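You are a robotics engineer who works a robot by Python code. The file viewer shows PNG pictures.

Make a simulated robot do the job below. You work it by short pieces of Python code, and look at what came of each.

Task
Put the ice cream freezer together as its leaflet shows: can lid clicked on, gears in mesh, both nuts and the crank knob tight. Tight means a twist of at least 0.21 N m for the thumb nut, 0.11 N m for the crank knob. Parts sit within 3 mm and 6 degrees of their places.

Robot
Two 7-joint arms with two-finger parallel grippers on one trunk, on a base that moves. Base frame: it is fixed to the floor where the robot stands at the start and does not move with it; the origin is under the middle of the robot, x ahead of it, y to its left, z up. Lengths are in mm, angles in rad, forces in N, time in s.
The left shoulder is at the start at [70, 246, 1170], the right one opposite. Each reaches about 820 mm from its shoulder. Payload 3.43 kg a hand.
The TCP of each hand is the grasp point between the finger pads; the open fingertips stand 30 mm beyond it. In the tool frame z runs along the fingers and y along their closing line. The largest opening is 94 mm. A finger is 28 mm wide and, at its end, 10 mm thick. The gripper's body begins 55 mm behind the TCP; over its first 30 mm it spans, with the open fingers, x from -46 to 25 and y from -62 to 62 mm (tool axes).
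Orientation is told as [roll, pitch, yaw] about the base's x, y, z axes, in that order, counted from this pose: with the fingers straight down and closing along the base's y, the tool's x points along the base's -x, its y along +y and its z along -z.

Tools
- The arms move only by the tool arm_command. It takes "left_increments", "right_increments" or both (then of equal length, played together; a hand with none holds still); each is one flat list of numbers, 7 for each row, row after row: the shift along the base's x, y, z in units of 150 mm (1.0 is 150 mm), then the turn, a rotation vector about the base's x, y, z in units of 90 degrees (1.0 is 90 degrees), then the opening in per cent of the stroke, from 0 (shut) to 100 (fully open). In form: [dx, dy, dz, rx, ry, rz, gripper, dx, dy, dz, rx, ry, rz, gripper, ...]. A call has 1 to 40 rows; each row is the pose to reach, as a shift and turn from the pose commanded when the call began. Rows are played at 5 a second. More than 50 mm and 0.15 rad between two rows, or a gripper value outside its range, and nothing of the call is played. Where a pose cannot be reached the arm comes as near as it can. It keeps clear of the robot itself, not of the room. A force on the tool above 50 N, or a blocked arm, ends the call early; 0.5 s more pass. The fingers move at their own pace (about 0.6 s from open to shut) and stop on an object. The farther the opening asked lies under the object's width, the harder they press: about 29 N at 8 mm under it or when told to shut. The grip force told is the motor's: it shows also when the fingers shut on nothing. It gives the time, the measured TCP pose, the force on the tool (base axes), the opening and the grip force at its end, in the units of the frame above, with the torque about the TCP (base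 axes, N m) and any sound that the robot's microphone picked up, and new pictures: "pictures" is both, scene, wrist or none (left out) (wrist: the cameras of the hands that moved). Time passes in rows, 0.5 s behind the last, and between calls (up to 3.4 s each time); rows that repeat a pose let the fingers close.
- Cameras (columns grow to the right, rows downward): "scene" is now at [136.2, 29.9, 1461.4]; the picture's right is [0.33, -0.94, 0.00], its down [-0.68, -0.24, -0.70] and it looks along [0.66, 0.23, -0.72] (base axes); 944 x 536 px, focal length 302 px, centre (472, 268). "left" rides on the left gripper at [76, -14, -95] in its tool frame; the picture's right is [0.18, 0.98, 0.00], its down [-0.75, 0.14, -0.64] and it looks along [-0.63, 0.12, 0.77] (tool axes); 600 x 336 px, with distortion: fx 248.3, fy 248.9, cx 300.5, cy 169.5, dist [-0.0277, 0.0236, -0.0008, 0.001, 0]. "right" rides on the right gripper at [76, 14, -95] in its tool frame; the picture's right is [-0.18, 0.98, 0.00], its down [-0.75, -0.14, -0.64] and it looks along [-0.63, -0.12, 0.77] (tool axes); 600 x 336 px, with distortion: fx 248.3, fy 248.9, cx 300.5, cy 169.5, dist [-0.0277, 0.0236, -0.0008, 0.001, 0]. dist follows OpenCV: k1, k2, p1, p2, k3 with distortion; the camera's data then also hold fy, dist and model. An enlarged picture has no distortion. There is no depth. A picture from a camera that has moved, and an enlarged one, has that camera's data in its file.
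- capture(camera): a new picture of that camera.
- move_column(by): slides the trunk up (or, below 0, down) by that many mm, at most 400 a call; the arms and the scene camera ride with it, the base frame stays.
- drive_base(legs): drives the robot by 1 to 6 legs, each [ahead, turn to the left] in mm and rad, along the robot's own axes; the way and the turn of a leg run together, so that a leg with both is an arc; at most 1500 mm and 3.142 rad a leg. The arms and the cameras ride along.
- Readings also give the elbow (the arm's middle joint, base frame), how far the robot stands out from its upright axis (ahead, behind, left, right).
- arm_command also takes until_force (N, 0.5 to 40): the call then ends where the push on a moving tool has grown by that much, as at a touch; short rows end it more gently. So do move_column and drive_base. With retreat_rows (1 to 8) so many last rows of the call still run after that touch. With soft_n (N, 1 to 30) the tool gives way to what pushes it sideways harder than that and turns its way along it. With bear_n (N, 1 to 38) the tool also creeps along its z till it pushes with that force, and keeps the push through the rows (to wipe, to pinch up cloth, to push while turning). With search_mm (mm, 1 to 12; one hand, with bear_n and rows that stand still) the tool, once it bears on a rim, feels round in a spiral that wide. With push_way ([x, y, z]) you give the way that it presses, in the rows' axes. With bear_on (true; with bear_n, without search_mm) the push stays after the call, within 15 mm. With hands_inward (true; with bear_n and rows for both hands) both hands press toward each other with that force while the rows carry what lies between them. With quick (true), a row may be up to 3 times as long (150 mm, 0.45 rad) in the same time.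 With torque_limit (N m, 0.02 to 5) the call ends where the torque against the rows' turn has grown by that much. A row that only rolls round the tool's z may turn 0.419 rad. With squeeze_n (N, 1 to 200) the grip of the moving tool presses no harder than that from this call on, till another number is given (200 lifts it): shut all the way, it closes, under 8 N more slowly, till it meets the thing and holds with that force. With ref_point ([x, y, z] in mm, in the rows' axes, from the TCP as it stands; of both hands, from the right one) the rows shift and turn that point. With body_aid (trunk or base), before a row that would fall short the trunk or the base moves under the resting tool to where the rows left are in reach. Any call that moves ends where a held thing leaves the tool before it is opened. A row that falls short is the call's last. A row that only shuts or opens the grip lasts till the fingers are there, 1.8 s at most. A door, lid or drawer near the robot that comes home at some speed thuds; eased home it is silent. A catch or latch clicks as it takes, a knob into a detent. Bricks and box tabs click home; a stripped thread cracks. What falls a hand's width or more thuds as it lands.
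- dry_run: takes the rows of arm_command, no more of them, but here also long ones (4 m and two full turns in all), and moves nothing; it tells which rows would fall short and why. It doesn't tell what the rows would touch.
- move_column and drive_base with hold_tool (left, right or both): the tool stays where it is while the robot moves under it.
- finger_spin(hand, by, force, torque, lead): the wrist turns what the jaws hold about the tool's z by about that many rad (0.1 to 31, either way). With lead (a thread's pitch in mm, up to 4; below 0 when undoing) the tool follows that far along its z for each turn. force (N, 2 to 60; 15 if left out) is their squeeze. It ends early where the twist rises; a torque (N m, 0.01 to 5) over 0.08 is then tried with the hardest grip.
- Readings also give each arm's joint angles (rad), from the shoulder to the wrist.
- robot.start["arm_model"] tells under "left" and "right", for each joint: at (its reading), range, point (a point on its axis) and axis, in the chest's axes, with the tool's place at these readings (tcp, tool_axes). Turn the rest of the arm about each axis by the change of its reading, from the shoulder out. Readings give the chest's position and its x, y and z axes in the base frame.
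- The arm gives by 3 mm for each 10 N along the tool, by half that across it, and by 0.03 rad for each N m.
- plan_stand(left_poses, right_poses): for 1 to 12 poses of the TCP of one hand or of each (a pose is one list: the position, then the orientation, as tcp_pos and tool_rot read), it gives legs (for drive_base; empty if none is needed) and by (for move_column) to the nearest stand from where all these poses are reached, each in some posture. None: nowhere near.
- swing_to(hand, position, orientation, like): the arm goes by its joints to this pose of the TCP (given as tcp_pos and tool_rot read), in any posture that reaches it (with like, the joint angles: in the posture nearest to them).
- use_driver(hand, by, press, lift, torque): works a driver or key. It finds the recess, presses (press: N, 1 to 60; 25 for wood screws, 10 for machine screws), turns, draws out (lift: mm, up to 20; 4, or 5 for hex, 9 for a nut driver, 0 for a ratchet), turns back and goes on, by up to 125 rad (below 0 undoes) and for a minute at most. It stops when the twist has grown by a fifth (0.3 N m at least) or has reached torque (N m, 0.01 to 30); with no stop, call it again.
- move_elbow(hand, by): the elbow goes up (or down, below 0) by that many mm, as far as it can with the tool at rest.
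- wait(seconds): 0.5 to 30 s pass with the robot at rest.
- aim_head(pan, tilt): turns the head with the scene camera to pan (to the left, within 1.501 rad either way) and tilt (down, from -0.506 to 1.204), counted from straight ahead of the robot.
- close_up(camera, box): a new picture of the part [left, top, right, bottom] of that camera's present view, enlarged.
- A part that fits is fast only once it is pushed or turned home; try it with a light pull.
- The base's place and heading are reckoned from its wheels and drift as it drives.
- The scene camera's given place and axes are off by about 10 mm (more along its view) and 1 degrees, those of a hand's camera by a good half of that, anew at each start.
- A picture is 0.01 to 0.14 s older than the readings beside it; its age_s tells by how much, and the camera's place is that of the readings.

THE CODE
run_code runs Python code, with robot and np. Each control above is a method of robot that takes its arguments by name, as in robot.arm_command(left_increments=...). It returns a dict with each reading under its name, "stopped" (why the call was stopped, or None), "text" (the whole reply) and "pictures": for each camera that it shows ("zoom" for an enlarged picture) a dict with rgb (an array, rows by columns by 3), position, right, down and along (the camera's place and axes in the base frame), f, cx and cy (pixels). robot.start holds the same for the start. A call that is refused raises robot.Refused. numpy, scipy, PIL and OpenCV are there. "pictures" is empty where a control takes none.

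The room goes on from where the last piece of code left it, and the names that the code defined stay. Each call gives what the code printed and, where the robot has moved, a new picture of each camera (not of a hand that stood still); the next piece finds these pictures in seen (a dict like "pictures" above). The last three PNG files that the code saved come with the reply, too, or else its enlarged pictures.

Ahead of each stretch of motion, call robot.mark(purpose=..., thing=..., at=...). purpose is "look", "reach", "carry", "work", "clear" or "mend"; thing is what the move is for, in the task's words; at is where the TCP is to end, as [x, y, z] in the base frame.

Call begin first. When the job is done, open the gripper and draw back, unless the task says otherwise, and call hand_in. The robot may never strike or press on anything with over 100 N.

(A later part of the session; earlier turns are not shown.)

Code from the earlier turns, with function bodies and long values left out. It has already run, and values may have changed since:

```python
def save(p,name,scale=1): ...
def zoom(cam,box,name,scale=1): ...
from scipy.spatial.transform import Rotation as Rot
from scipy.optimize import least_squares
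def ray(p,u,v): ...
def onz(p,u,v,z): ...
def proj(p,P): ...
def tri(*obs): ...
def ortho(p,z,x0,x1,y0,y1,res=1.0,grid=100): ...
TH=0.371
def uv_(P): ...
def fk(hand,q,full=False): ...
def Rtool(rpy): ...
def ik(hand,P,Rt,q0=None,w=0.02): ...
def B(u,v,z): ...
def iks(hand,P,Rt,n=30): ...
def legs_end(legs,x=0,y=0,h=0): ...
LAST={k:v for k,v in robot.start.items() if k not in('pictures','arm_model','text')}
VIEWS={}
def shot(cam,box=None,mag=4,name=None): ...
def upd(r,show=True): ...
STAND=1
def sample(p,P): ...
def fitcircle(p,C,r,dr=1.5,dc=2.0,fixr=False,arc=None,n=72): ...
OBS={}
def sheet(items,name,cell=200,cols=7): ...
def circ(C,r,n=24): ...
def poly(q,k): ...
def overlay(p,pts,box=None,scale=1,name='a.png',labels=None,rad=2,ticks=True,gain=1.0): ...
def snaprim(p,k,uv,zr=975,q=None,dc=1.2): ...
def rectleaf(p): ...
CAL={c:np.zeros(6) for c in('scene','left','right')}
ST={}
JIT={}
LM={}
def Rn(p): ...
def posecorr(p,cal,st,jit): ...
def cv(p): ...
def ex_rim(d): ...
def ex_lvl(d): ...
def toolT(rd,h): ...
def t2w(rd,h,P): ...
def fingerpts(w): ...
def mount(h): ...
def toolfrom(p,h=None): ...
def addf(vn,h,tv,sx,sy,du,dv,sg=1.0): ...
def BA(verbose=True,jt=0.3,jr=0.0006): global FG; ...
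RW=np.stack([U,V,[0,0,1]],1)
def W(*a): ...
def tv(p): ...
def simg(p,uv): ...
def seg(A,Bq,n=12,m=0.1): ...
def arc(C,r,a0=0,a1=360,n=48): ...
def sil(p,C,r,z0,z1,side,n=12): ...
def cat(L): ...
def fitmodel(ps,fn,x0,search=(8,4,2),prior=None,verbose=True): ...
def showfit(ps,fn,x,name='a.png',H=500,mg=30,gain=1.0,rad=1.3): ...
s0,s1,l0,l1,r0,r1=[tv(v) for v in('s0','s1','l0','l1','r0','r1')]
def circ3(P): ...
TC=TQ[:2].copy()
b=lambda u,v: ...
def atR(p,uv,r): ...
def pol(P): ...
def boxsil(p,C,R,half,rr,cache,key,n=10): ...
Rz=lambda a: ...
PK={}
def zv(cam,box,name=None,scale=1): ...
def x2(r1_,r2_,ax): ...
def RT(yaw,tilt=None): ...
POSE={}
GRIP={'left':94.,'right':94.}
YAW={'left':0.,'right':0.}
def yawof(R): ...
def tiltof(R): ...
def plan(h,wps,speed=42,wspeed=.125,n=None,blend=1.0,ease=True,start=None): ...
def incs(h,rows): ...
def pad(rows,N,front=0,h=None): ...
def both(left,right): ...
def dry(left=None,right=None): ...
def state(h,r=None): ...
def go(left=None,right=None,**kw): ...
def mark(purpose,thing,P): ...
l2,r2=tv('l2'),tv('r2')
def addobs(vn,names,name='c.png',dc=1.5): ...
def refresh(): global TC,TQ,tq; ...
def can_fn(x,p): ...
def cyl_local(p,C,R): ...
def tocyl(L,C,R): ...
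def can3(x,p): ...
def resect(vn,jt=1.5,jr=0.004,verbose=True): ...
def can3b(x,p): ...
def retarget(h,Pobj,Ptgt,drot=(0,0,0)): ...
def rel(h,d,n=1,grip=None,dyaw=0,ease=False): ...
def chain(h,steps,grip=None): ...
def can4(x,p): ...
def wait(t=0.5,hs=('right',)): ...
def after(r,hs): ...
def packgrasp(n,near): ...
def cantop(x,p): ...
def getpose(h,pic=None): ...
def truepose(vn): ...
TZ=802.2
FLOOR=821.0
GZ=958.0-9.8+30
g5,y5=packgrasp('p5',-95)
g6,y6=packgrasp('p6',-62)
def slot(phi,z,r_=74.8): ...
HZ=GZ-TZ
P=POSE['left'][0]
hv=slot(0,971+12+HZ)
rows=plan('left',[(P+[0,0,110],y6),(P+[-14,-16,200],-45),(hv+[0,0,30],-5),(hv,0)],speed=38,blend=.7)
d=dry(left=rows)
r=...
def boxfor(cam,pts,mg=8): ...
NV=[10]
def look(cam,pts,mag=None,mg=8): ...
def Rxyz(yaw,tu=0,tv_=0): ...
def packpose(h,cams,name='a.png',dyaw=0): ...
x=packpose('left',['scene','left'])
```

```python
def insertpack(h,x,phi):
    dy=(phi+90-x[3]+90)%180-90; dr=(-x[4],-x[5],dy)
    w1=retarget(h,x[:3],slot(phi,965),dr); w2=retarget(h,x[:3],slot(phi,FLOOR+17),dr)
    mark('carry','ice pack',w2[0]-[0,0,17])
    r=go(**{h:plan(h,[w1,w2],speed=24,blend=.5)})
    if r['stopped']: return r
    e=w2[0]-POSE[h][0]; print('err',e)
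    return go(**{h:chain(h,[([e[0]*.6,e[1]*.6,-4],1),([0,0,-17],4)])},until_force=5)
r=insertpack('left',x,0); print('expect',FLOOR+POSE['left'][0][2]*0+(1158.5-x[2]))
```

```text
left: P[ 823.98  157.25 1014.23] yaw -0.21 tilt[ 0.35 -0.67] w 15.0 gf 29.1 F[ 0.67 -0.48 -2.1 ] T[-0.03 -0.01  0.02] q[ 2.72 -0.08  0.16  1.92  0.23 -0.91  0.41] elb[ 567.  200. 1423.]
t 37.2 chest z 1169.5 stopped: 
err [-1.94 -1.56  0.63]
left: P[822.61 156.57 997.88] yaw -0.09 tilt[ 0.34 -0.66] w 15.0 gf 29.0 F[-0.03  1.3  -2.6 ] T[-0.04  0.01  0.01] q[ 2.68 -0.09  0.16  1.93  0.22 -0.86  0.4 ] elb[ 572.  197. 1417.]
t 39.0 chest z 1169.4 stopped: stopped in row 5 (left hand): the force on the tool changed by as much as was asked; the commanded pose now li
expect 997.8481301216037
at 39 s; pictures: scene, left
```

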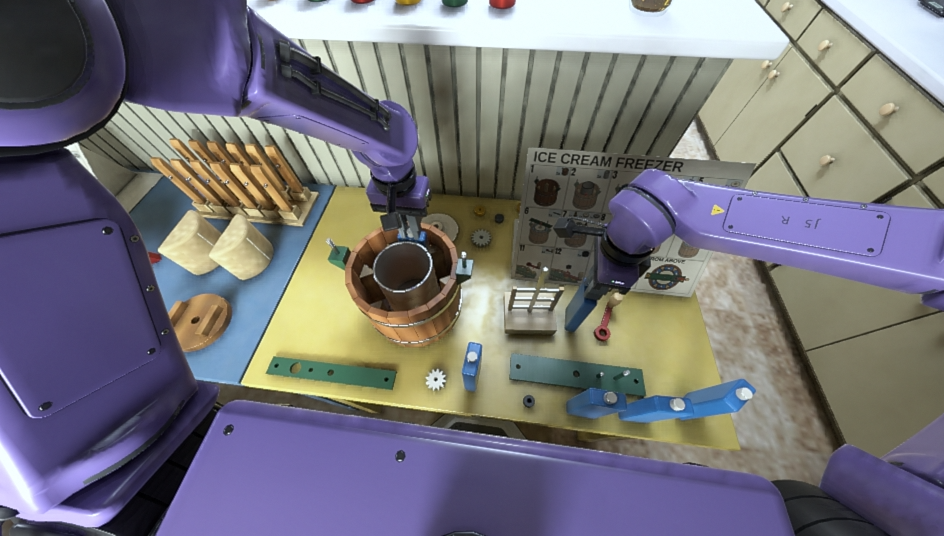

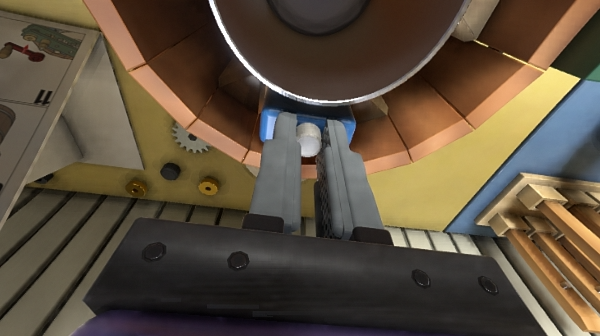

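```python
shot('left',[0,100,240,240],5,'l20'); l20=tv('l20'); overlay(l20,[],None,1.2,'a.png',gain=1.6)
CMD={h:POSE[h][0].copy() for h in POSE}
def go(left=None,right=None,far=False,**kw):
    d=both(left,right); d2={}
    for h,x in d.items():
        x=x.copy()
        if far:   # aim by the commanded pose, blending the present lag out along the way
            s=np.r_[np.cumsum(np.linalg.norm(np.diff(np.vstack([POSE[h][0],x[:,:3]]),axis=0),axis=1))]
            x[:,:3]+=np.clip(s/max(s[-1],60),0,1)[:,None]*(POSE[h][0]-CMD[h])
        d2[h]=x
    r=robot.arm_command(**{h+'_increments':incs(h,x) for h,x in d2.items()},pictures='wrist',**kw)
    for h,x in d2.items():
        CMD[h]=CMD[h]+x[-1,:3]-POSE[h][0]; GRIP[h]=x[-1,7]; YAW[h]=x[-1,3] if not r['stopped'] else x[len(x)//2,3]
    after(r,list(d))
    for h in d:
        if r['stopped'] or 'bear_n' in kw or 'soft_n' in kw: CMD[h]=POSE[h][0].copy()
        else: print('  lag',h,POSE[h][0]-CMD[h],'miss',POSE[h][0]-d[h][-1,:3])
    return r
def release(h,w,thing,up=60):
    mark('clear',thing,POSE[h][0]+[0,0,up]); return go(**{h:chain(h,[([0,0,0],1,0,w)])})
r=release('left',23,'ice pack')
g1,y1=packgrasp('p1',-95); P=POSE['left'][0]
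rows=plan('left',[(P+[0,0,70],0,23),([680,105,1075],-60,30),(g1+[0,0,75],y1,30),(g1+[0,0,20],y1),(g1+[0,0,1],y1)],blend=.7)
d=dry(left=rows)
if 'every row' in d['text']:
    mark('reach','ice pack',g1); r=go(left=rows,far=True)
```

```text
left: P[821.24 154.9  998.74] yaw -0.10 tilt[ 0.32 -0.63] w 23.4 gf 0.1 F[-0.11 -0.28  0.7 ] T[ 0.02 -0.02  0.01] q[ 2.68 -0.09  0.16  1.93  0.22 -0.85  0.4 ] elb[ 572.  199. 1415.]
t 39.6 chest z 1169.5 stopped:  left_mean force: [0.18, -0.14, -0.63] right_mean force: [-0.45, -0.04, 0.25]
  lag left [-1.37 -1.66  0.86] miss [-1.37 -1.66  0.86]
{'left': 19} every row is in reach
left: P[601.06   2.93 981.09] yaw -94.67 tilt[-0.1   0.08] w 30.2 gf 0.0 F[ 0.93  0.18 -0.6 ] T[0.02 0.02 0.  ] q[ 2.53  0.17  1.02  2.39 -0.69 -0.9   0.24] elb[ 598.  250. 1399.]
t 43.9 chest z 1169.7 stopped: 
  lag left [ 0.68 -2.19  1.89] miss [ 0.68 -2.19  1.89]
at 44 s; pictures: scene, left, a.png
```

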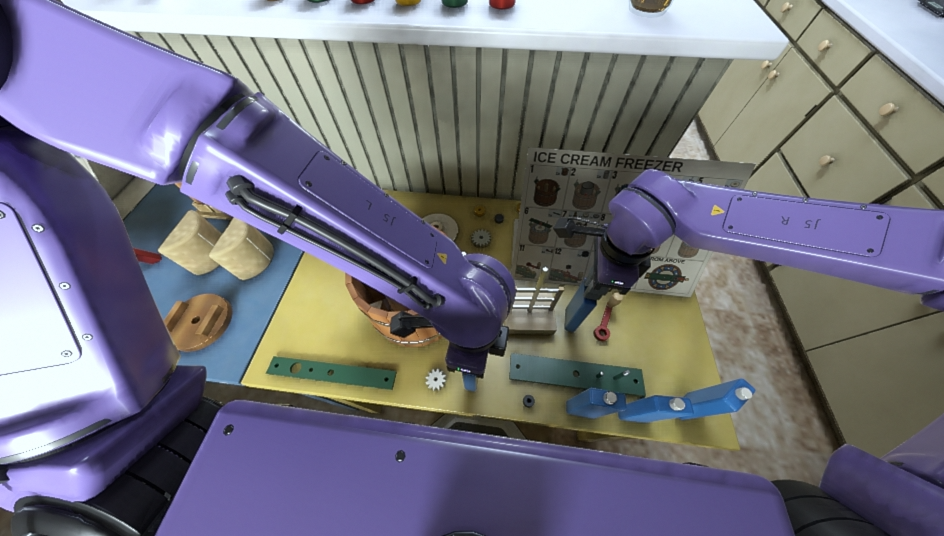

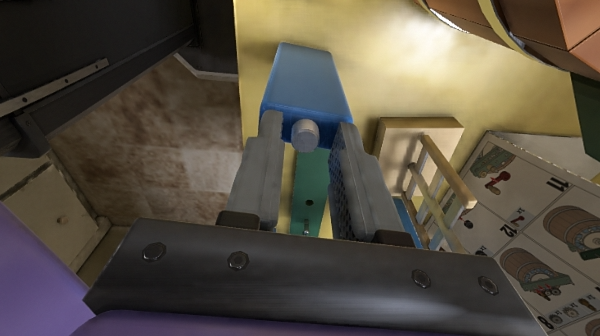

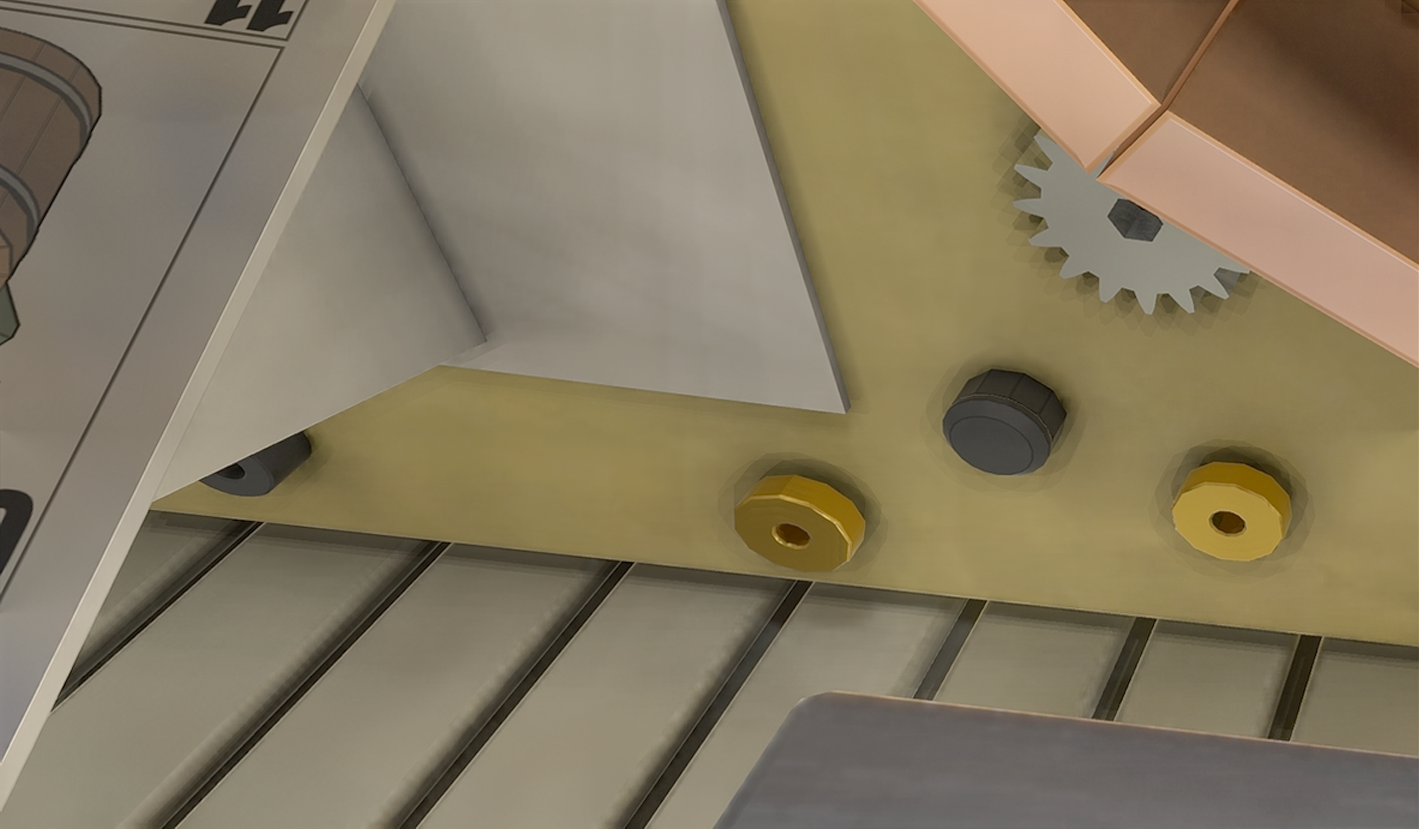

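```python
def grab(h,target,gain=.9,**kw):
    e=(np.array(target)-POSE[h][0])*gain
    return go(**{h:chain(h,[(e,1),([0,0,0],1),([0,0,0],1,0,0)] if np.abs(e).max()>1 else [([0,0,0],1,0,0)])},**kw)
r=grab('left',g1)
HZ=POSE['left'][0][2]-TZ
P=POSE['left'][0]; hv=slot(60,971+12+HZ)
rows=plan('left',[(P+[6,0,90],y1),(P+[40,15,200],-100),([750,165,hv[2]+28],-115),(hv+[0,0,22],-120),(hv,-120)],speed=38,blend=.7)
d=dry(left=rows)
if 'every row' in d['text'] and 12<r['left_gripper_width']<17:
    mark('carry','ice pack',hv); r=go(left=rows,far=True); x=packpose('left',['scene','left']); print(slot(60,0))
```

```text
left: P[601.42   6.12 979.13] yaw -94.60 tilt[-0.11 -0.02] w 15.2 gf 29.6 F[-1.05 -0.77 -0.4 ] T[-0.02  0.01  0.02] q[ 2.54  0.17  1.01  2.4  -0.7  -0.89  0.24] elb[ 598.  250. 1398.]
t 45.0 chest z 1169.7 stopped:  left_mean force: [-0.09, 0.51, -0.16] right_mean force: [-0.57, 0.13, 0.29]
  lag left [ 1.64 -0.97  2.54] miss [0.97 1.22 0.65]
{'left': 15} every row is in reach
left: P[ 782.92  220.64 1162.05] yaw -119.89 tilt[-0.02  0.02] w 15.2 gf 28.7 F[-0.51 -0.77 -2.2 ] T[ 0.03 -0.02 -0.02] q[ 2.47  0.98  1.07  1.93 -0.35 -2.06 -0.55] elb[ 543.  456. 1307.]
t 48.6 chest z 1169.4 stopped: 
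  lag left [-1.79  0.17  2.11] miss [-1.79  0.17  2.11]
nominal [782.85 220.59 985.11 -29.89  -0.02   0.02]
[780.97 216.23 982.62 -30.54  -1.49   0.92] med res 0.45 n 120
cap from fit [ 783.39  220.16 1133.55] expected [ 782.91  220.64 1137.05]
[784.72 220.47   0.  ]
at 49 s; pictures: scene, left, a.png
```

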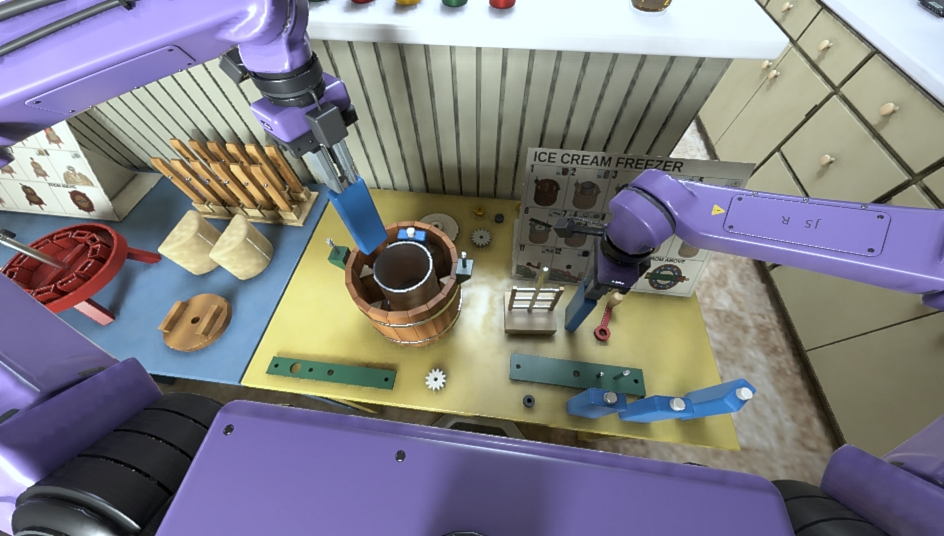

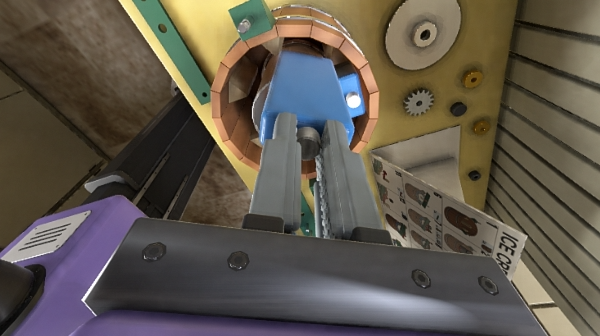

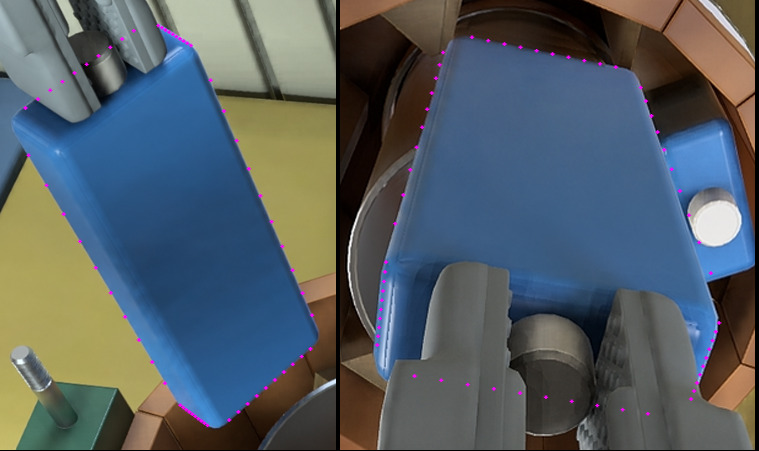

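```python
def fitmodel(ps,fn,x0,search=(8,4,2),prior=None,verbose=True):
    x=np.array(x0,float); x00=x.copy()
    for sr in search:
        data=[]
        for p in ps:
            P,T=cat(fn(x,p)); uv=proj(p,P); t=proj(p,P+T*.1)-uv; t/=np.linalg.norm(t,axis=1,keepdims=True)+1e-9; n=np.stack([-t[:,1],t[:,0]],1)
            o=np.arange(-sr,sr+.01,.25); Q=uv[:,None]+n[:,None]*o[None,:,None]
            g=sum(np.sqrt(simg(p,Q+n[:,None]+k*t[:,None])+4)-np.sqrt(simg(p,Q-n[:,None]+k*t[:,None])+4) for k in(-2,0,2))/3; g=np.linalg.norm(g,axis=-1)
            i=(g*np.exp(-.5*(o/(sr*1.2))**2)).argmax(1); ar=np.arange(len(i)); h,w=p['rgb'].shape[:2]
            ok=(i>0)&(i<len(o)-1)&(uv[:,0]>3)&(uv[:,1]>3)&(uv[:,0]<w-3)&(uv[:,1]<h-3)
            data.append((Q[ar,i],n,np.clip(g[ar,i]/1.0,0,1)*ok))
        c=max(1,sr/4); raw=lambda x: np.concatenate([((proj(p,cat(fn(x,p))[0])-q)*n).sum(1)*w for p,(q,n,w) in zip(ps,data)])
        def f(x):
            r=raw(x); r=np.sign(r)*c*np.sqrt(np.log1p((r/c)**2))*.4
            return np.r_[r,(x-x00)/np.array(prior)] if prior is not None else r
        x=least_squares(f,x).x
    r=raw(x)
    if verbose: print(x,'med res %.2f'%np.median(np.abs(r[r!=0])),'n',(r!=0).sum())
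    return x
def packpose(h,cams,name='a.png',dyaw=0,ps=None):
    P,R=POSE[h]; foot=P+R[:,2]*HZ
    pts=np.array([foot+[a,b,c] for a in(-30,30) for b in(-30,30) for c in(-5,150)])
    ps=ps or [look(c,pts,mag=6 if c=='scene' else 3) for c in cams]; cache={}
    def fn(x,p):
        Rr=Rxyz(x[3],x[4],x[5]); return boxsil(p,x[:3]-Rr[:,2]*79,Rr,[27.6,12.1,72],3,cache,p['name'])
    t=tiltof(R); x0=np.r_[P+R[:,2]*(HZ-151+.6),YAW[h]+90+dyaw,t[:2]]; print('nominal',x0)
    x=fitmodel(ps,fn,x0,search=(20,10,5,3),prior=[1,1,.4,3,1,1]); showfit(ps,fn,x,name,450)
    x[:3]-=Rxyz(*x[3:])[:,2]*151; print('foot',x); return x
x=packpose('left',None,ps=[globals()['s%d'%(NV[0]-1)],globals()['l%d'%NV[0]]])
shot('left',[180,0,600,290],4,'l21'); l21=tv('l21'); overlay(l21,[],None,.9,'b.png',gain=1.4)
```

```text
nominal [ 782.91  220.63 1135.51  -29.89   -0.02    0.02]
[ 782.54  219.44 1135.35  -30.53   -0.96    0.58] med res 0.64 n 105
foot [781.   216.91 984.38 -30.53  -0.96   0.58]
at 49 s; pictures: a.png, b.png
```

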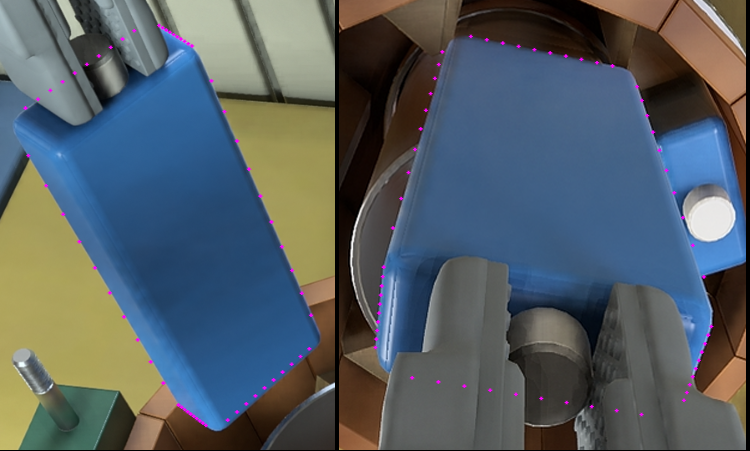

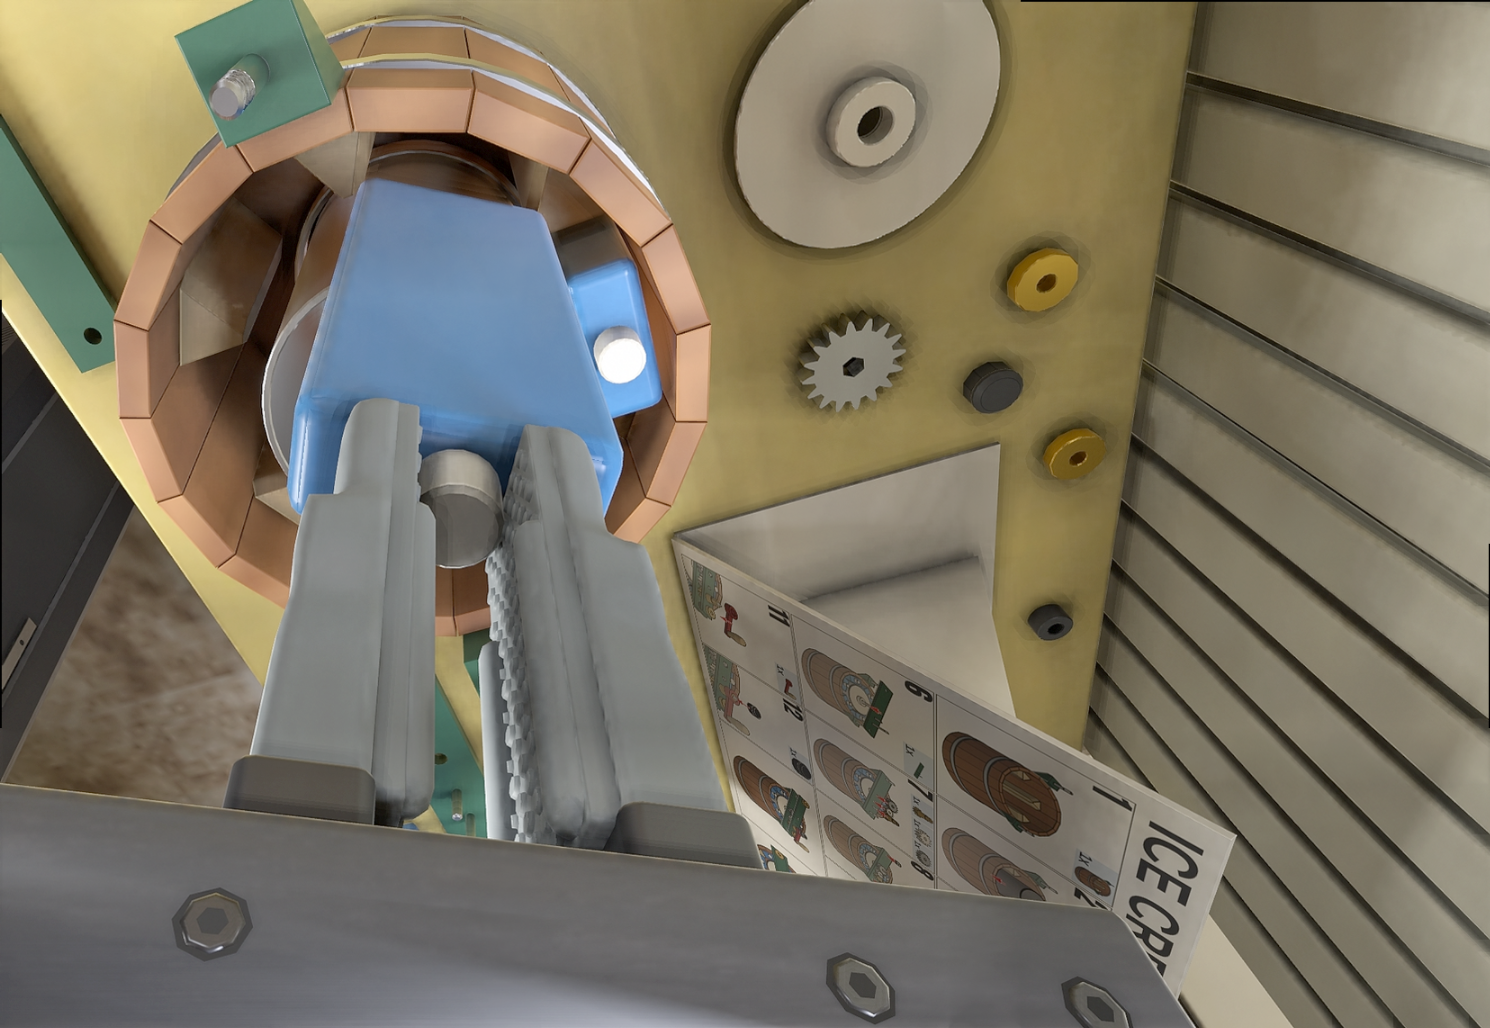

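```python
for q in [(1016,717),(1086,748),(1050,733),(993,612),(1000,443)]: print(onz(l21,q[0]/.9,q[1]/.9,TZ))
print('sp2',onz(l21,1054/.9,628/.9,812.3),'nut2',onz(l21,1078/.9,457/.9,812.3))
x[:2]=[781.2,217.0]; x[4:]=[-1.1,.65]
r=insertpack('left',x,60)
```

```text
[1052.6  -307.95  802.2 ]
[1105.61 -363.55  802.2 ]
[1078.01 -335.66  802.2 ]
[1031.6  -191.31  802.2 ]
[1029.38  -54.08  802.2 ]
sp2 [1065.53 -209.02  812.3 ] nut2 [1066.91  -70.94  812.3 ]
left: P[ 785.8   219.96 1014.37] yaw -119.44 tilt[ 1.05 -0.83] w 15.2 gf 29.4 F[ 0.26  0.11 -2.7 ] T[-0.02  0.03  0.  ] q[ 2.18  1.05  1.    2.1  -0.84 -1.7  -0.63] elb[ 565.  468. 1253.]
t 50.9 chest z 1172.0 stopped: 
  lag left [-0.4  -0.58  0.78] miss [ 1.4  -0.75 -1.33]
err [-1.4   0.75  1.33]
left: P[ 785.18  220.62 1000.37] yaw -119.45 tilt[ 1.06 -0.82] w 15.2 gf 28.2 F[-0.68 -0.38 -1.7 ] T[-0.02 -0.02  0.01] q[ 2.15  1.06  0.99  2.11 -0.88 -1.66 -0.64] elb[ 567.  467. 1249.]
t 52.6 chest z 1171.9 stopped: stopped in row 5 (left hand): the force on the tool changed by as much as was asked; the commanded pose now li
at 53 s; pictures: scene, left
```

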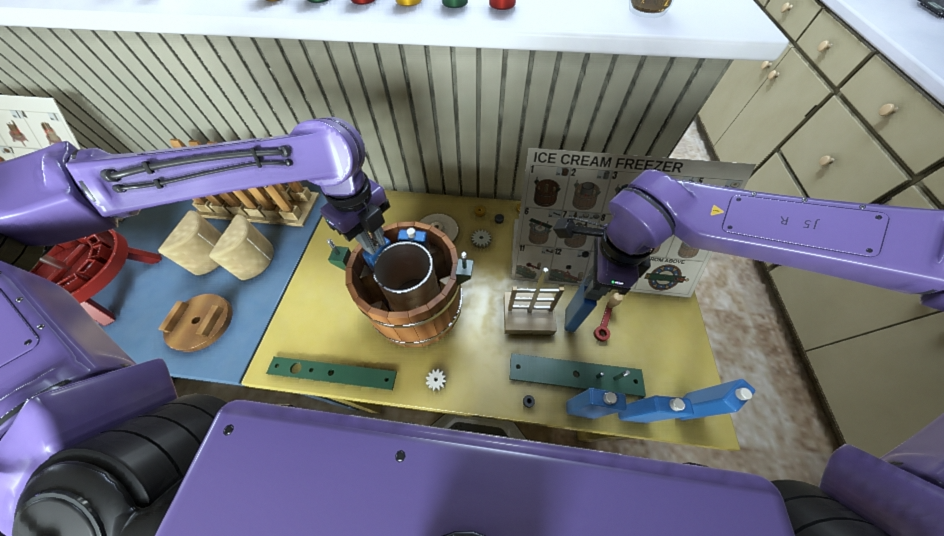

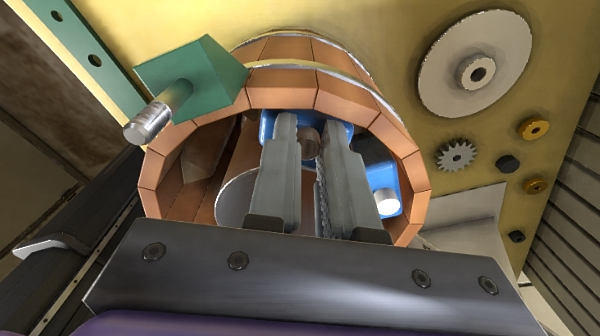

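```python
shot('left',[400,170,600,336],6,'l22'); l22=tv('l22'); overlay(l22,[],None,1.2,'a.png',gain=1.5)
shot('left',[100,0,600,260],4,'l23'); l23=tv('l23'); overlay(l23,[],None,.75,'b.png',gain=1.2)
```

```text
at 53 s; pictures: a.png, b.png
```

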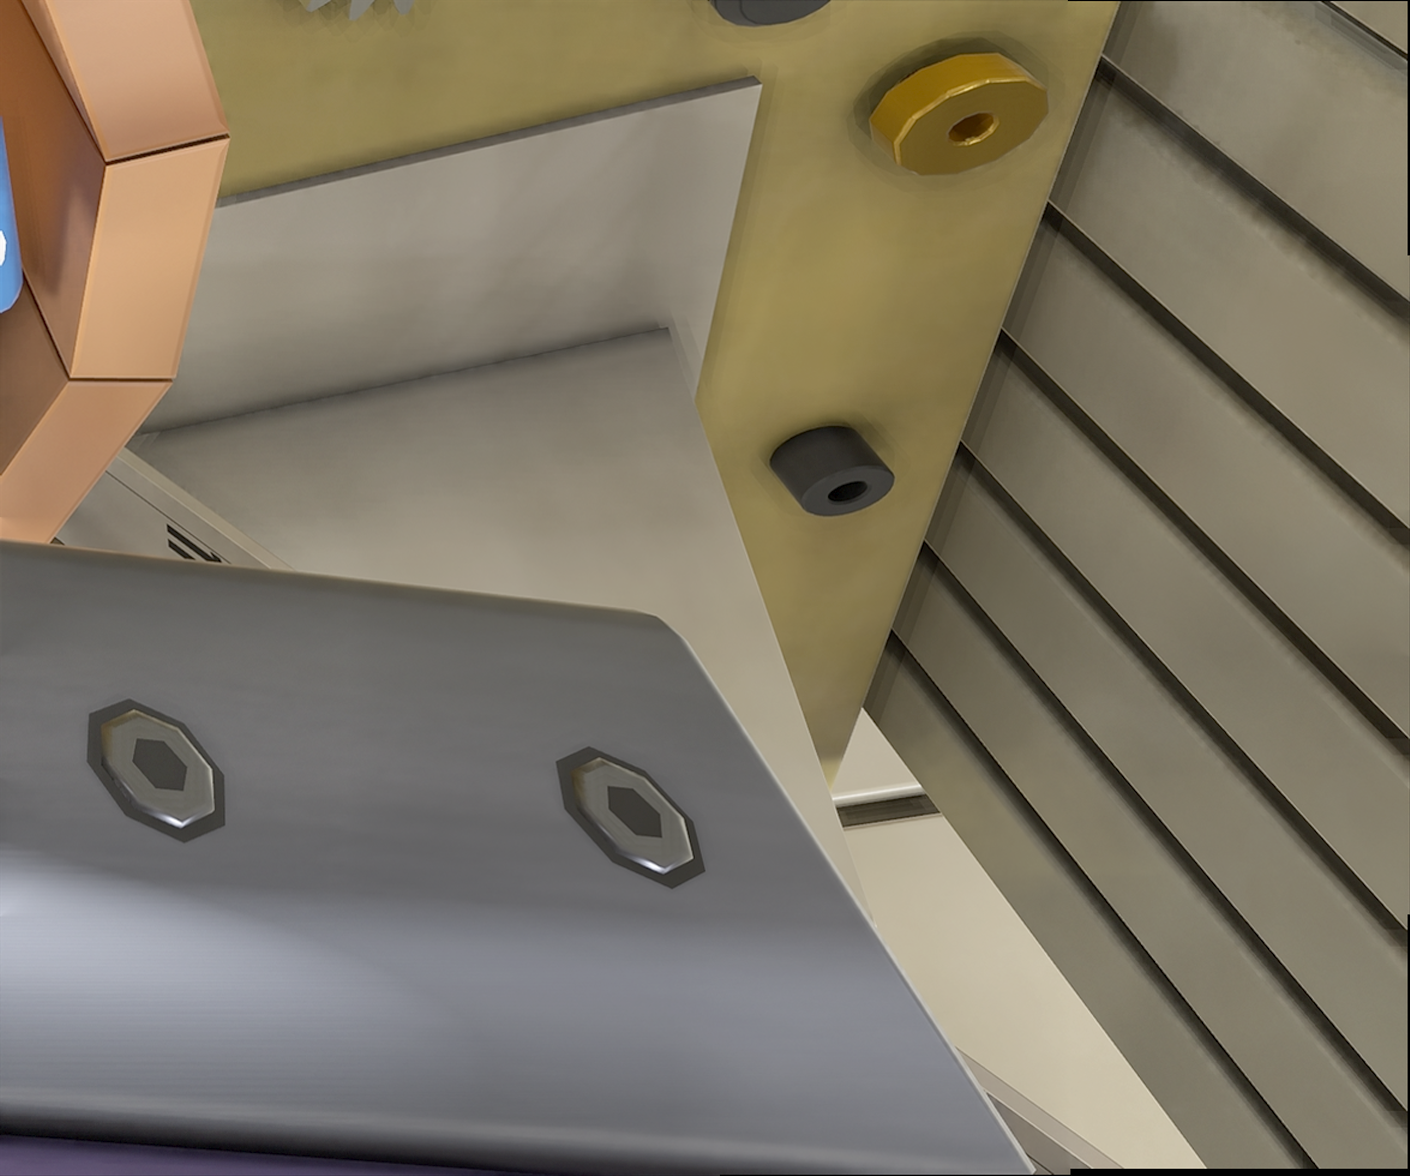

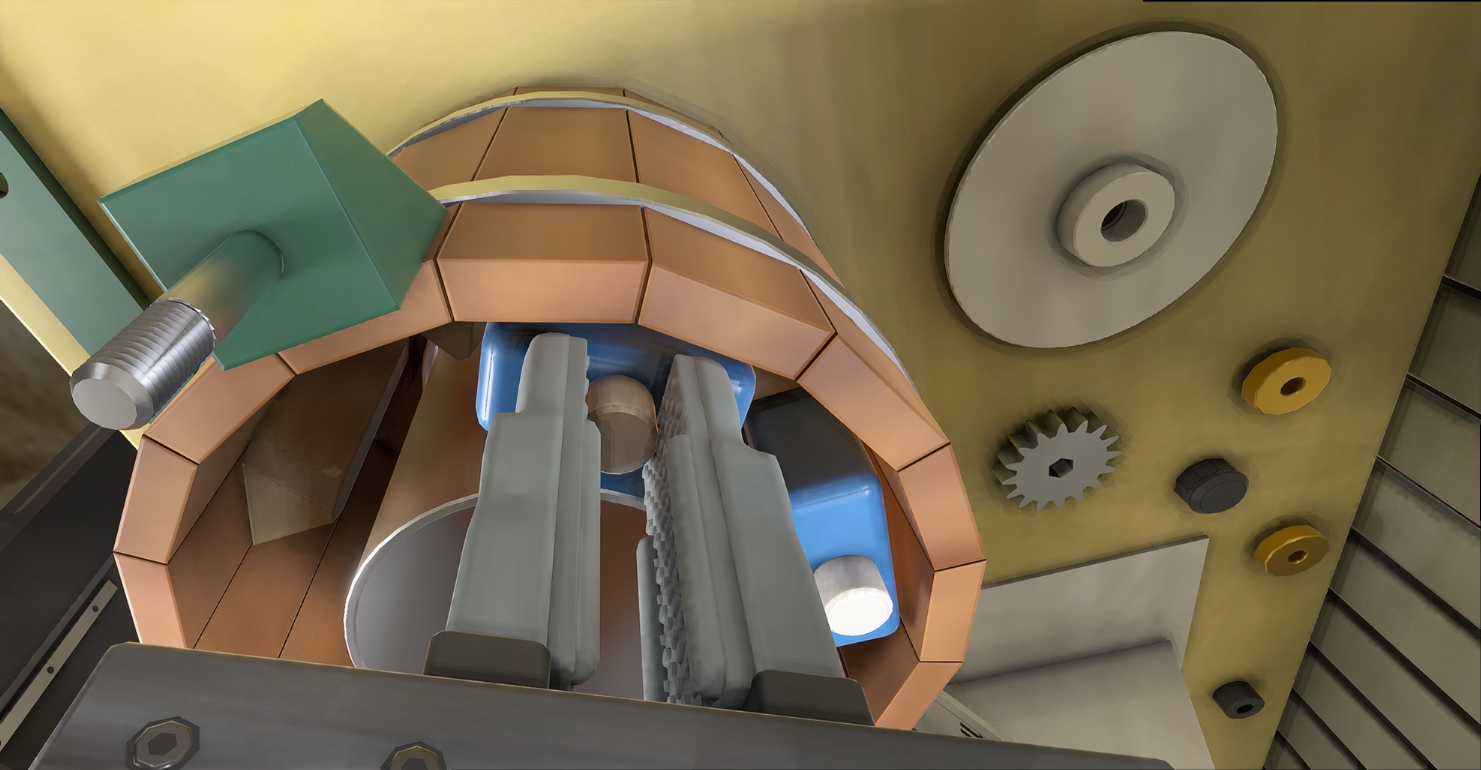

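```python
r=release('left',23,'ice pack')
getpose('right'); CMD['right']=POSE['right'][0].copy()
HZ=POSE['right'][0][2]-TZ
P=POSE['left'][0]
ll=plan('left',[(P+[0,0,70],-120,23),([790,300,1100],-105,30),([790,385,1110],-90,30)],blend=.7)
P=POSE['right'][0]; hv=slot(-60,971+12+HZ)
rr=plan('right',[(P+[3,0,110],y5),(P+[40,20,205],-85),([812,-40,hv[2]+25],-70),([805,50,hv[2]+22],-62),(hv+[0,0,18],-60),(hv,-60)],speed=38,blend=.7)
d=dry(ll,rr)
if 'every row' in d['text']:
    mark('carry','ice pack',hv); r=go(ll,rr,far=True); x=packpose('right',['scene','right']); print(slot(-60,0))
```

```text
left: P[ 785.02  220.44 1000.44] yaw -119.45 tilt[ 1.08 -0.84] w 23.2 gf 0.1 F[ 0.66  0.6  -0.1 ] T[-0.   -0.01  0.01] q[ 2.15  1.06  0.99  2.11 -0.89 -1.66 -0.64] elb[ 567.  467. 1249.]
t 53.1 chest z 1172.0 stopped:  left_mean force: [-0.14, -0.15, -0.44] right_mean force: [-0.36, -0.08, 0.39]
  lag left [-0.16 -0.18  0.06] miss [-0.16 -0.18  0.06]
{'left': 15, 'right': 15} every row is in reach
left: P[ 790.98  385.19 1109.55] yaw -90.18 tilt[-0. -0.] w 30.3 gf 0.1 F[ 0.21 -0.3   0.3 ] T[-0.02  0.02 -0.04] q[ 2.54  1.35  0.86  1.85 -0.55 -2.19 -0.35] elb[ 484.  503. 1231.]
right: P[ 785.96   92.07 1158.62] yaw -60.05 tilt[ 0.13 -0.03] w 15.3 gf 29.7 F[ 0.1  -0.57 -2.4 ] T[-0.01 -0.03 -0.02] q[ 2.2  -0.06  1.36  1.26  1.64  1.89 -1.45] elb[ 658. -218. 1335.]
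t 56.7 chest z 1171.9 stopped: 
  lag left [ 0.98  0.19 -0.45] miss [ 0.98  0.19 -0.45]
  lag right [1.24 1.16 0.89] miss [1.24 1.16 0.89]
nominal [ 785.97   92.13 1134.29   29.95    0.13   -0.03]
[ 786.04   92.41 1134.12   30.89    0.19    0.08] med res 0.50 n 112
foot [785.84  92.91 983.12  30.89   0.19   0.08]
[784.72  90.92   0.  ]
at 57 s; pictures: scene, right, left, a.png
```

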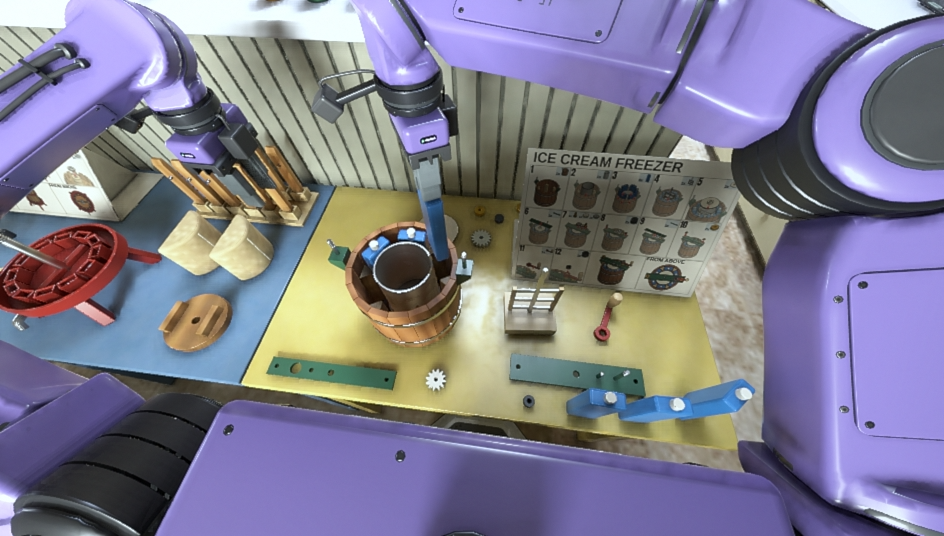

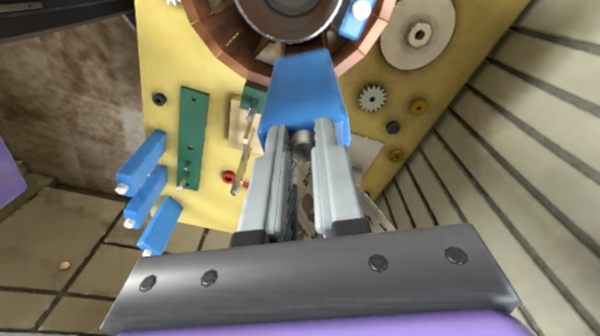

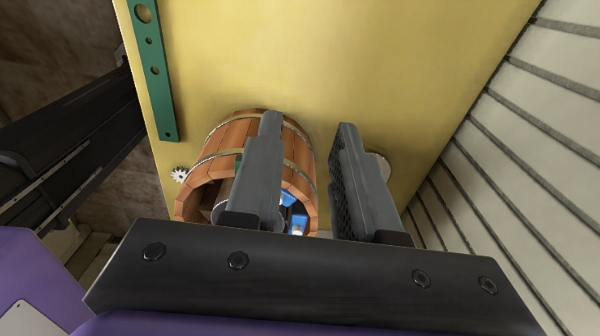

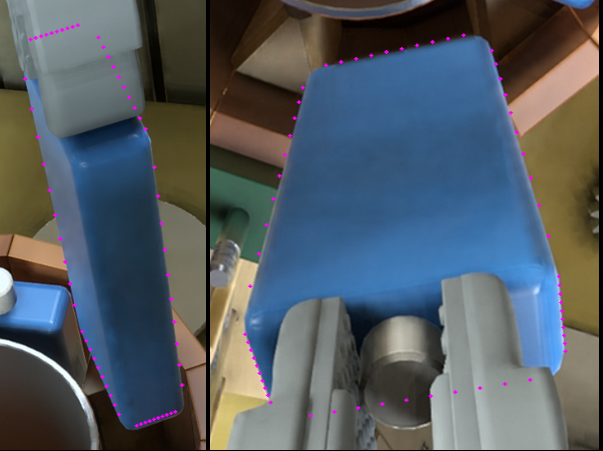

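```python
sv=globals()['s%d'%(NV[0]-1)]
def capcheck(p,phis,z=977):
    it=[]
    for phi in phis:
        C,rr_,s=fitcircle(p,slot(phi,z),7.5,dr=.2,dc=4); d=Rz(-np.radians(phi))@(C-slot(phi,z)); print(phi,'radial, tangential',d[:2].round(1),'score %.2f'%s)
        pc=proj(p,circ(C,rr_)); it.append((p,proj(p,C),70,[pc],str(phi)))
    return it
p=look('scene',[slot(a,977,110) for a in range(0,360,60)]); sheet(capcheck(p,[0,60]),'b.png',cols=6)
zexp=FLOOR+POSE['right'][0][2]-x[2]
r=insertpack('right',x,-60); print('expect',zexp)
```

```text
0 radial, tangential [0.8 1.2] score 2.17
60 radial, tangential [0.5 0.8] score 2.16
right: P[ 784.42   91.19 1013.96] yaw -60.79 tilt[0.11 0.  ] w 15.3 gf 29.0 F[ 0.11  0.28 -1.7 ] T[0.01 0.02 0.01] q[ 1.95 -0.03  1.27  1.45  1.53  1.59 -1.18] elb[ 692. -225. 1273.]
t 59.0 chest z 1171.9 stopped: 
  lag right [1.07 1.69 1.34] miss [-0.17  0.54  0.46]
err [ 0.17 -0.54 -0.46]
right: P[785.1   89.8  997.16] yaw -60.77 tilt[ 0.1  -0.01] w 15.3 gf 29.7 F[-0.23  0.52 -2.9 ] T[-0.   -0.01 -0.01] q[ 1.93 -0.03  1.26  1.45  1.52  1.56 -1.16] elb[ 698. -228. 1260.]
t 60.7 chest z 1171.8 stopped: stopped in row 5 (right hand): the force on the tool changed by as much as was asked; the commanded pose now l
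expect 996.4987043449206
at 61 s; pictures: scene, right, b.png
```

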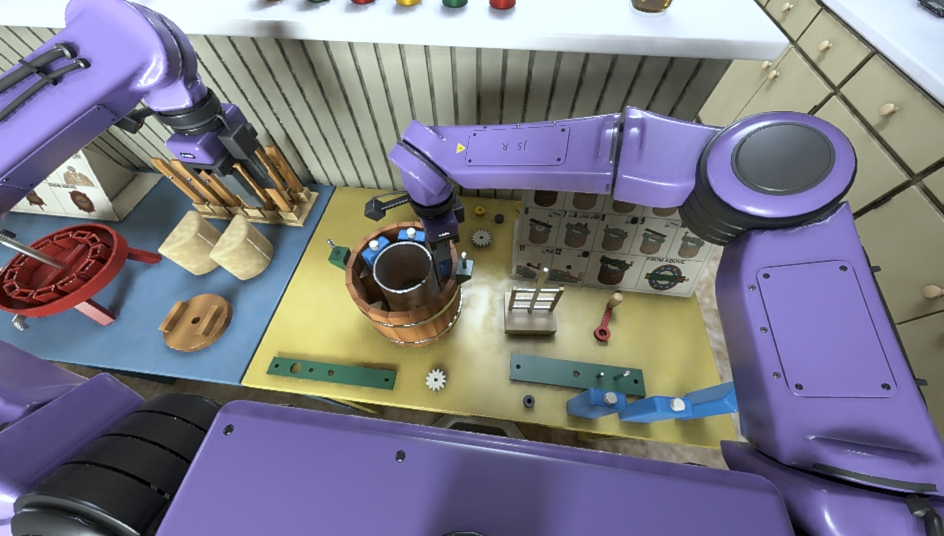

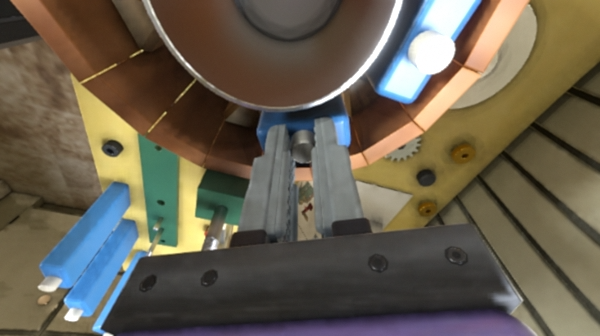

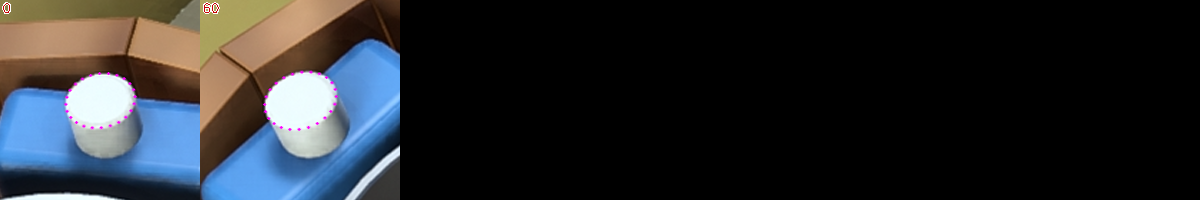

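```python
CUR=1
_shot=shot
def shot(cam,box=None,mag=4,name=None):
    p=_shot(cam,box,mag,name); p['stand']=CUR; return p
C0=np.array([500,250,0.])
def stT():
    st=ST.get(CUR,np.zeros(3)) if CUR!=STAND else np.zeros(3); Rs=Rz(st[2]); return Rs,C0-Rs@C0+np.r_[st[:2],0]
def b2t(P): Rs,ts=stT(); return RW.T@(Rs@np.array(P,float)+ts)
def t2b(P): Rs,ts=stT(); return Rs.T@(RW@np.array(P,float)-ts)
def setpose(h,t,R):
    POSE[h]=(b2t(t),RW.T@stT()[0]@R); y=yawof(POSE[h][1]); YAW[h]+=(y-YAW[h]+180)%360-180; return POSE[h]
def getpose(h,pic=None):
    pic=pic or robot.capture(camera=h)['pictures'][h]
    t,R=toolfrom(pic,h); t2,R2=toolT(LAST,h)
    return setpose(h,.75*t+.25*t2,Rot.from_rotvec(Rot.from_matrix(R2@R.T).as_rotvec()*.25).as_matrix()@R)
def truepose(vn):
    p=VIEWS[vn]; h=p['cam']; t,R=toolfrom(p); j=JIT.get(vn,np.zeros(6)); D=Rot.from_rotvec(j[3:]).as_matrix()
    return setpose(h,p['position']+j[:3]+D@(t-p['position']),D@R)
def incs(h,rows):
    P,R=POSE[h]; out=[]; M=stT()[0].T@RW
    for k in rows:
        dR=Rot.from_matrix(RT(k[3],k[4:7])@R.T).as_rotvec()
        out+=[*(M@(k[:3]-P)/150),*(M@dR/(np.pi/2)),float(np.clip(k[7]/94*100,0,100))]
    return [float(a) for a in out]
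def mark(purpose,thing,P): robot.mark(purpose=purpose,thing=thing,at=[round(float(a),1) for a in t2b(P)])
def boxfor(cam,pts,mg=8):
    p=dict(robot.capture(camera=cam)['pictures'][cam]); p.update(cam=cam,stand=CUR); uv=np.atleast_2d(proj(tv(p),pts))
    return [*(uv.min(0)-mg),*(uv.max(0)+mg)]
def resect(vn,jt=.6,jr=0.0015,verbose=True,stand=False):
    p=VIEWS[vn]; ns=[n for n,v in OBS if v==vn and n in LM]; X=np.array([LM[n] for n in ns]); o=np.array([OBS[n,vn] for n in ns])
    st0=ST.get(p['stand'],np.zeros(3)) if p['stand']!=STAND else np.zeros(3)
    def f(j):
        R,t=posecorr(p,CAL[p['cam']],j[6:] if stand else st0,j[:6]); Q=(X-t)@R
        return np.r_[((Q[:,:2]/Q[:,2:]*p['f']+[p['cx'],p['cy']]-o[:,:2])/o[:,2:]).ravel(),j[:3]/jt,j[3:6]/jr,(j[6:]-st0)/[30,30,.05]]
    s=least_squares(f,np.r_[np.zeros(6),st0],x_scale=[1,1,1,.002,.002,.002,1,1,.002],loss='soft_l1'); JIT[vn]=s.x[:6]
    if stand: ST[p['stand']]=s.x[6:]
    globals()[vn]=tv(vn); e=np.linalg.norm(s.fun[:-9].reshape(-1,2),axis=1)
    if verbose: print(vn,'shift',RW.T@s.x[:3],'rot deg',np.degrees(RW.T@s.x[3:6]),'stand',s.x[6:8],np.degrees(s.x[8]).round(2),'med',np.median(e).round(2),[(n,round(a,1)) for n,a in zip(ns,e) if a>3])
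def drive(legs,**kw):
    global CUR
    r=upd(robot.drive_base(legs=legs,**kw),False); old=ST.get(CUR,np.zeros(3)) if CUR!=STAND else np.zeros(3); CUR+=1; ST[CUR]=old.copy()
    print('stopped',r['stopped'],'robot at',b2t([*r['robot x, y, heading'][:2],0]),'heading',np.degrees(r['robot x, y, heading'][2]-TH).round(1))
    for h in POSE: getpose(h); CMD[h]=POSE[h][0].copy(); state(h)
    return r
r=release('right',23,'ice pack')
g4,y4=packgrasp('p4',-137); P=POSE['right'][0]
rows=plan('right',[(P+[0,0,75],-60,23),([770,-100,1075],-90,30),(g4+[120,0,75],y4,30)],blend=.8)
d=dry(right=rows)
if 'every row' in d['text']:
    mark('reach','ice pack',g4+[0,0,75]); r=go(right=rows,far=True); r=drive([[-120,0]])
```

```text
right: P[785.13  89.74 997.22] yaw -60.78 tilt[ 0.09 -0.02] w 23.0 gf 0.0 F[ 0.64 -0.57 -0.8 ] T[-0.01  0.01  0.  ] q[ 1.93 -0.03  1.26  1.45  1.52  1.56 -1.16] elb[ 698. -228. 1260.]
t 61.4 chest z 1171.9 stopped:  left_mean force: [-0.14, -0.03, -0.2] right_mean force: [0.32, -0.07, -0.7]
  lag right [ 0.03 -0.06  0.05] miss [ 0.03 -0.06  0.05]
{'right': 16} every row is in reach
right: P[ 714.73 -408.96 1055.09] yaw -138.12 tilt[ 0.04 -0.17] w 30.1 gf 0.1 F[ 0.95 -0.59  0.  ] T[ 0.01  0.03 -0.02] q[ 2.55  1.71  0.88  2.22  0.75  2.38 -1.06] elb[ 430. -555. 1144.]
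t 65.0 chest z 1171.9 stopped: 
  lag right [-3.47  2.46  1.89] miss [-3.47  2.46  1.89]
stopped None robot at [229.12 -21.42   0.  ] heading 0.5
left: P[ 667.46  386.29 1109.13] yaw -90.04 tilt[0.05 0.1 ] w 30.3 gf 0.0 F[ 0.63 -0.03 -0.3 ] T[0.02 0.02 0.  ] q[ 2.54  1.35  0.86  1.85 -0.55 -2.19 -0.35] elb[ 360.  502. 1231.]
right: P[ 595.45 -409.09 1054.86] yaw -138.06 tilt[-0.09  0.  ] w 30.1 gf 0.1 F[ 0.55  0.86 -0.1 ] T[-0.04 -0.02 -0.02] q[ 2.55  1.71  0.88  2.22  0.75  2.38 -1.06] elb[ 310. -559. 1144.]
at 67 s; pictures: scene, right, left
```

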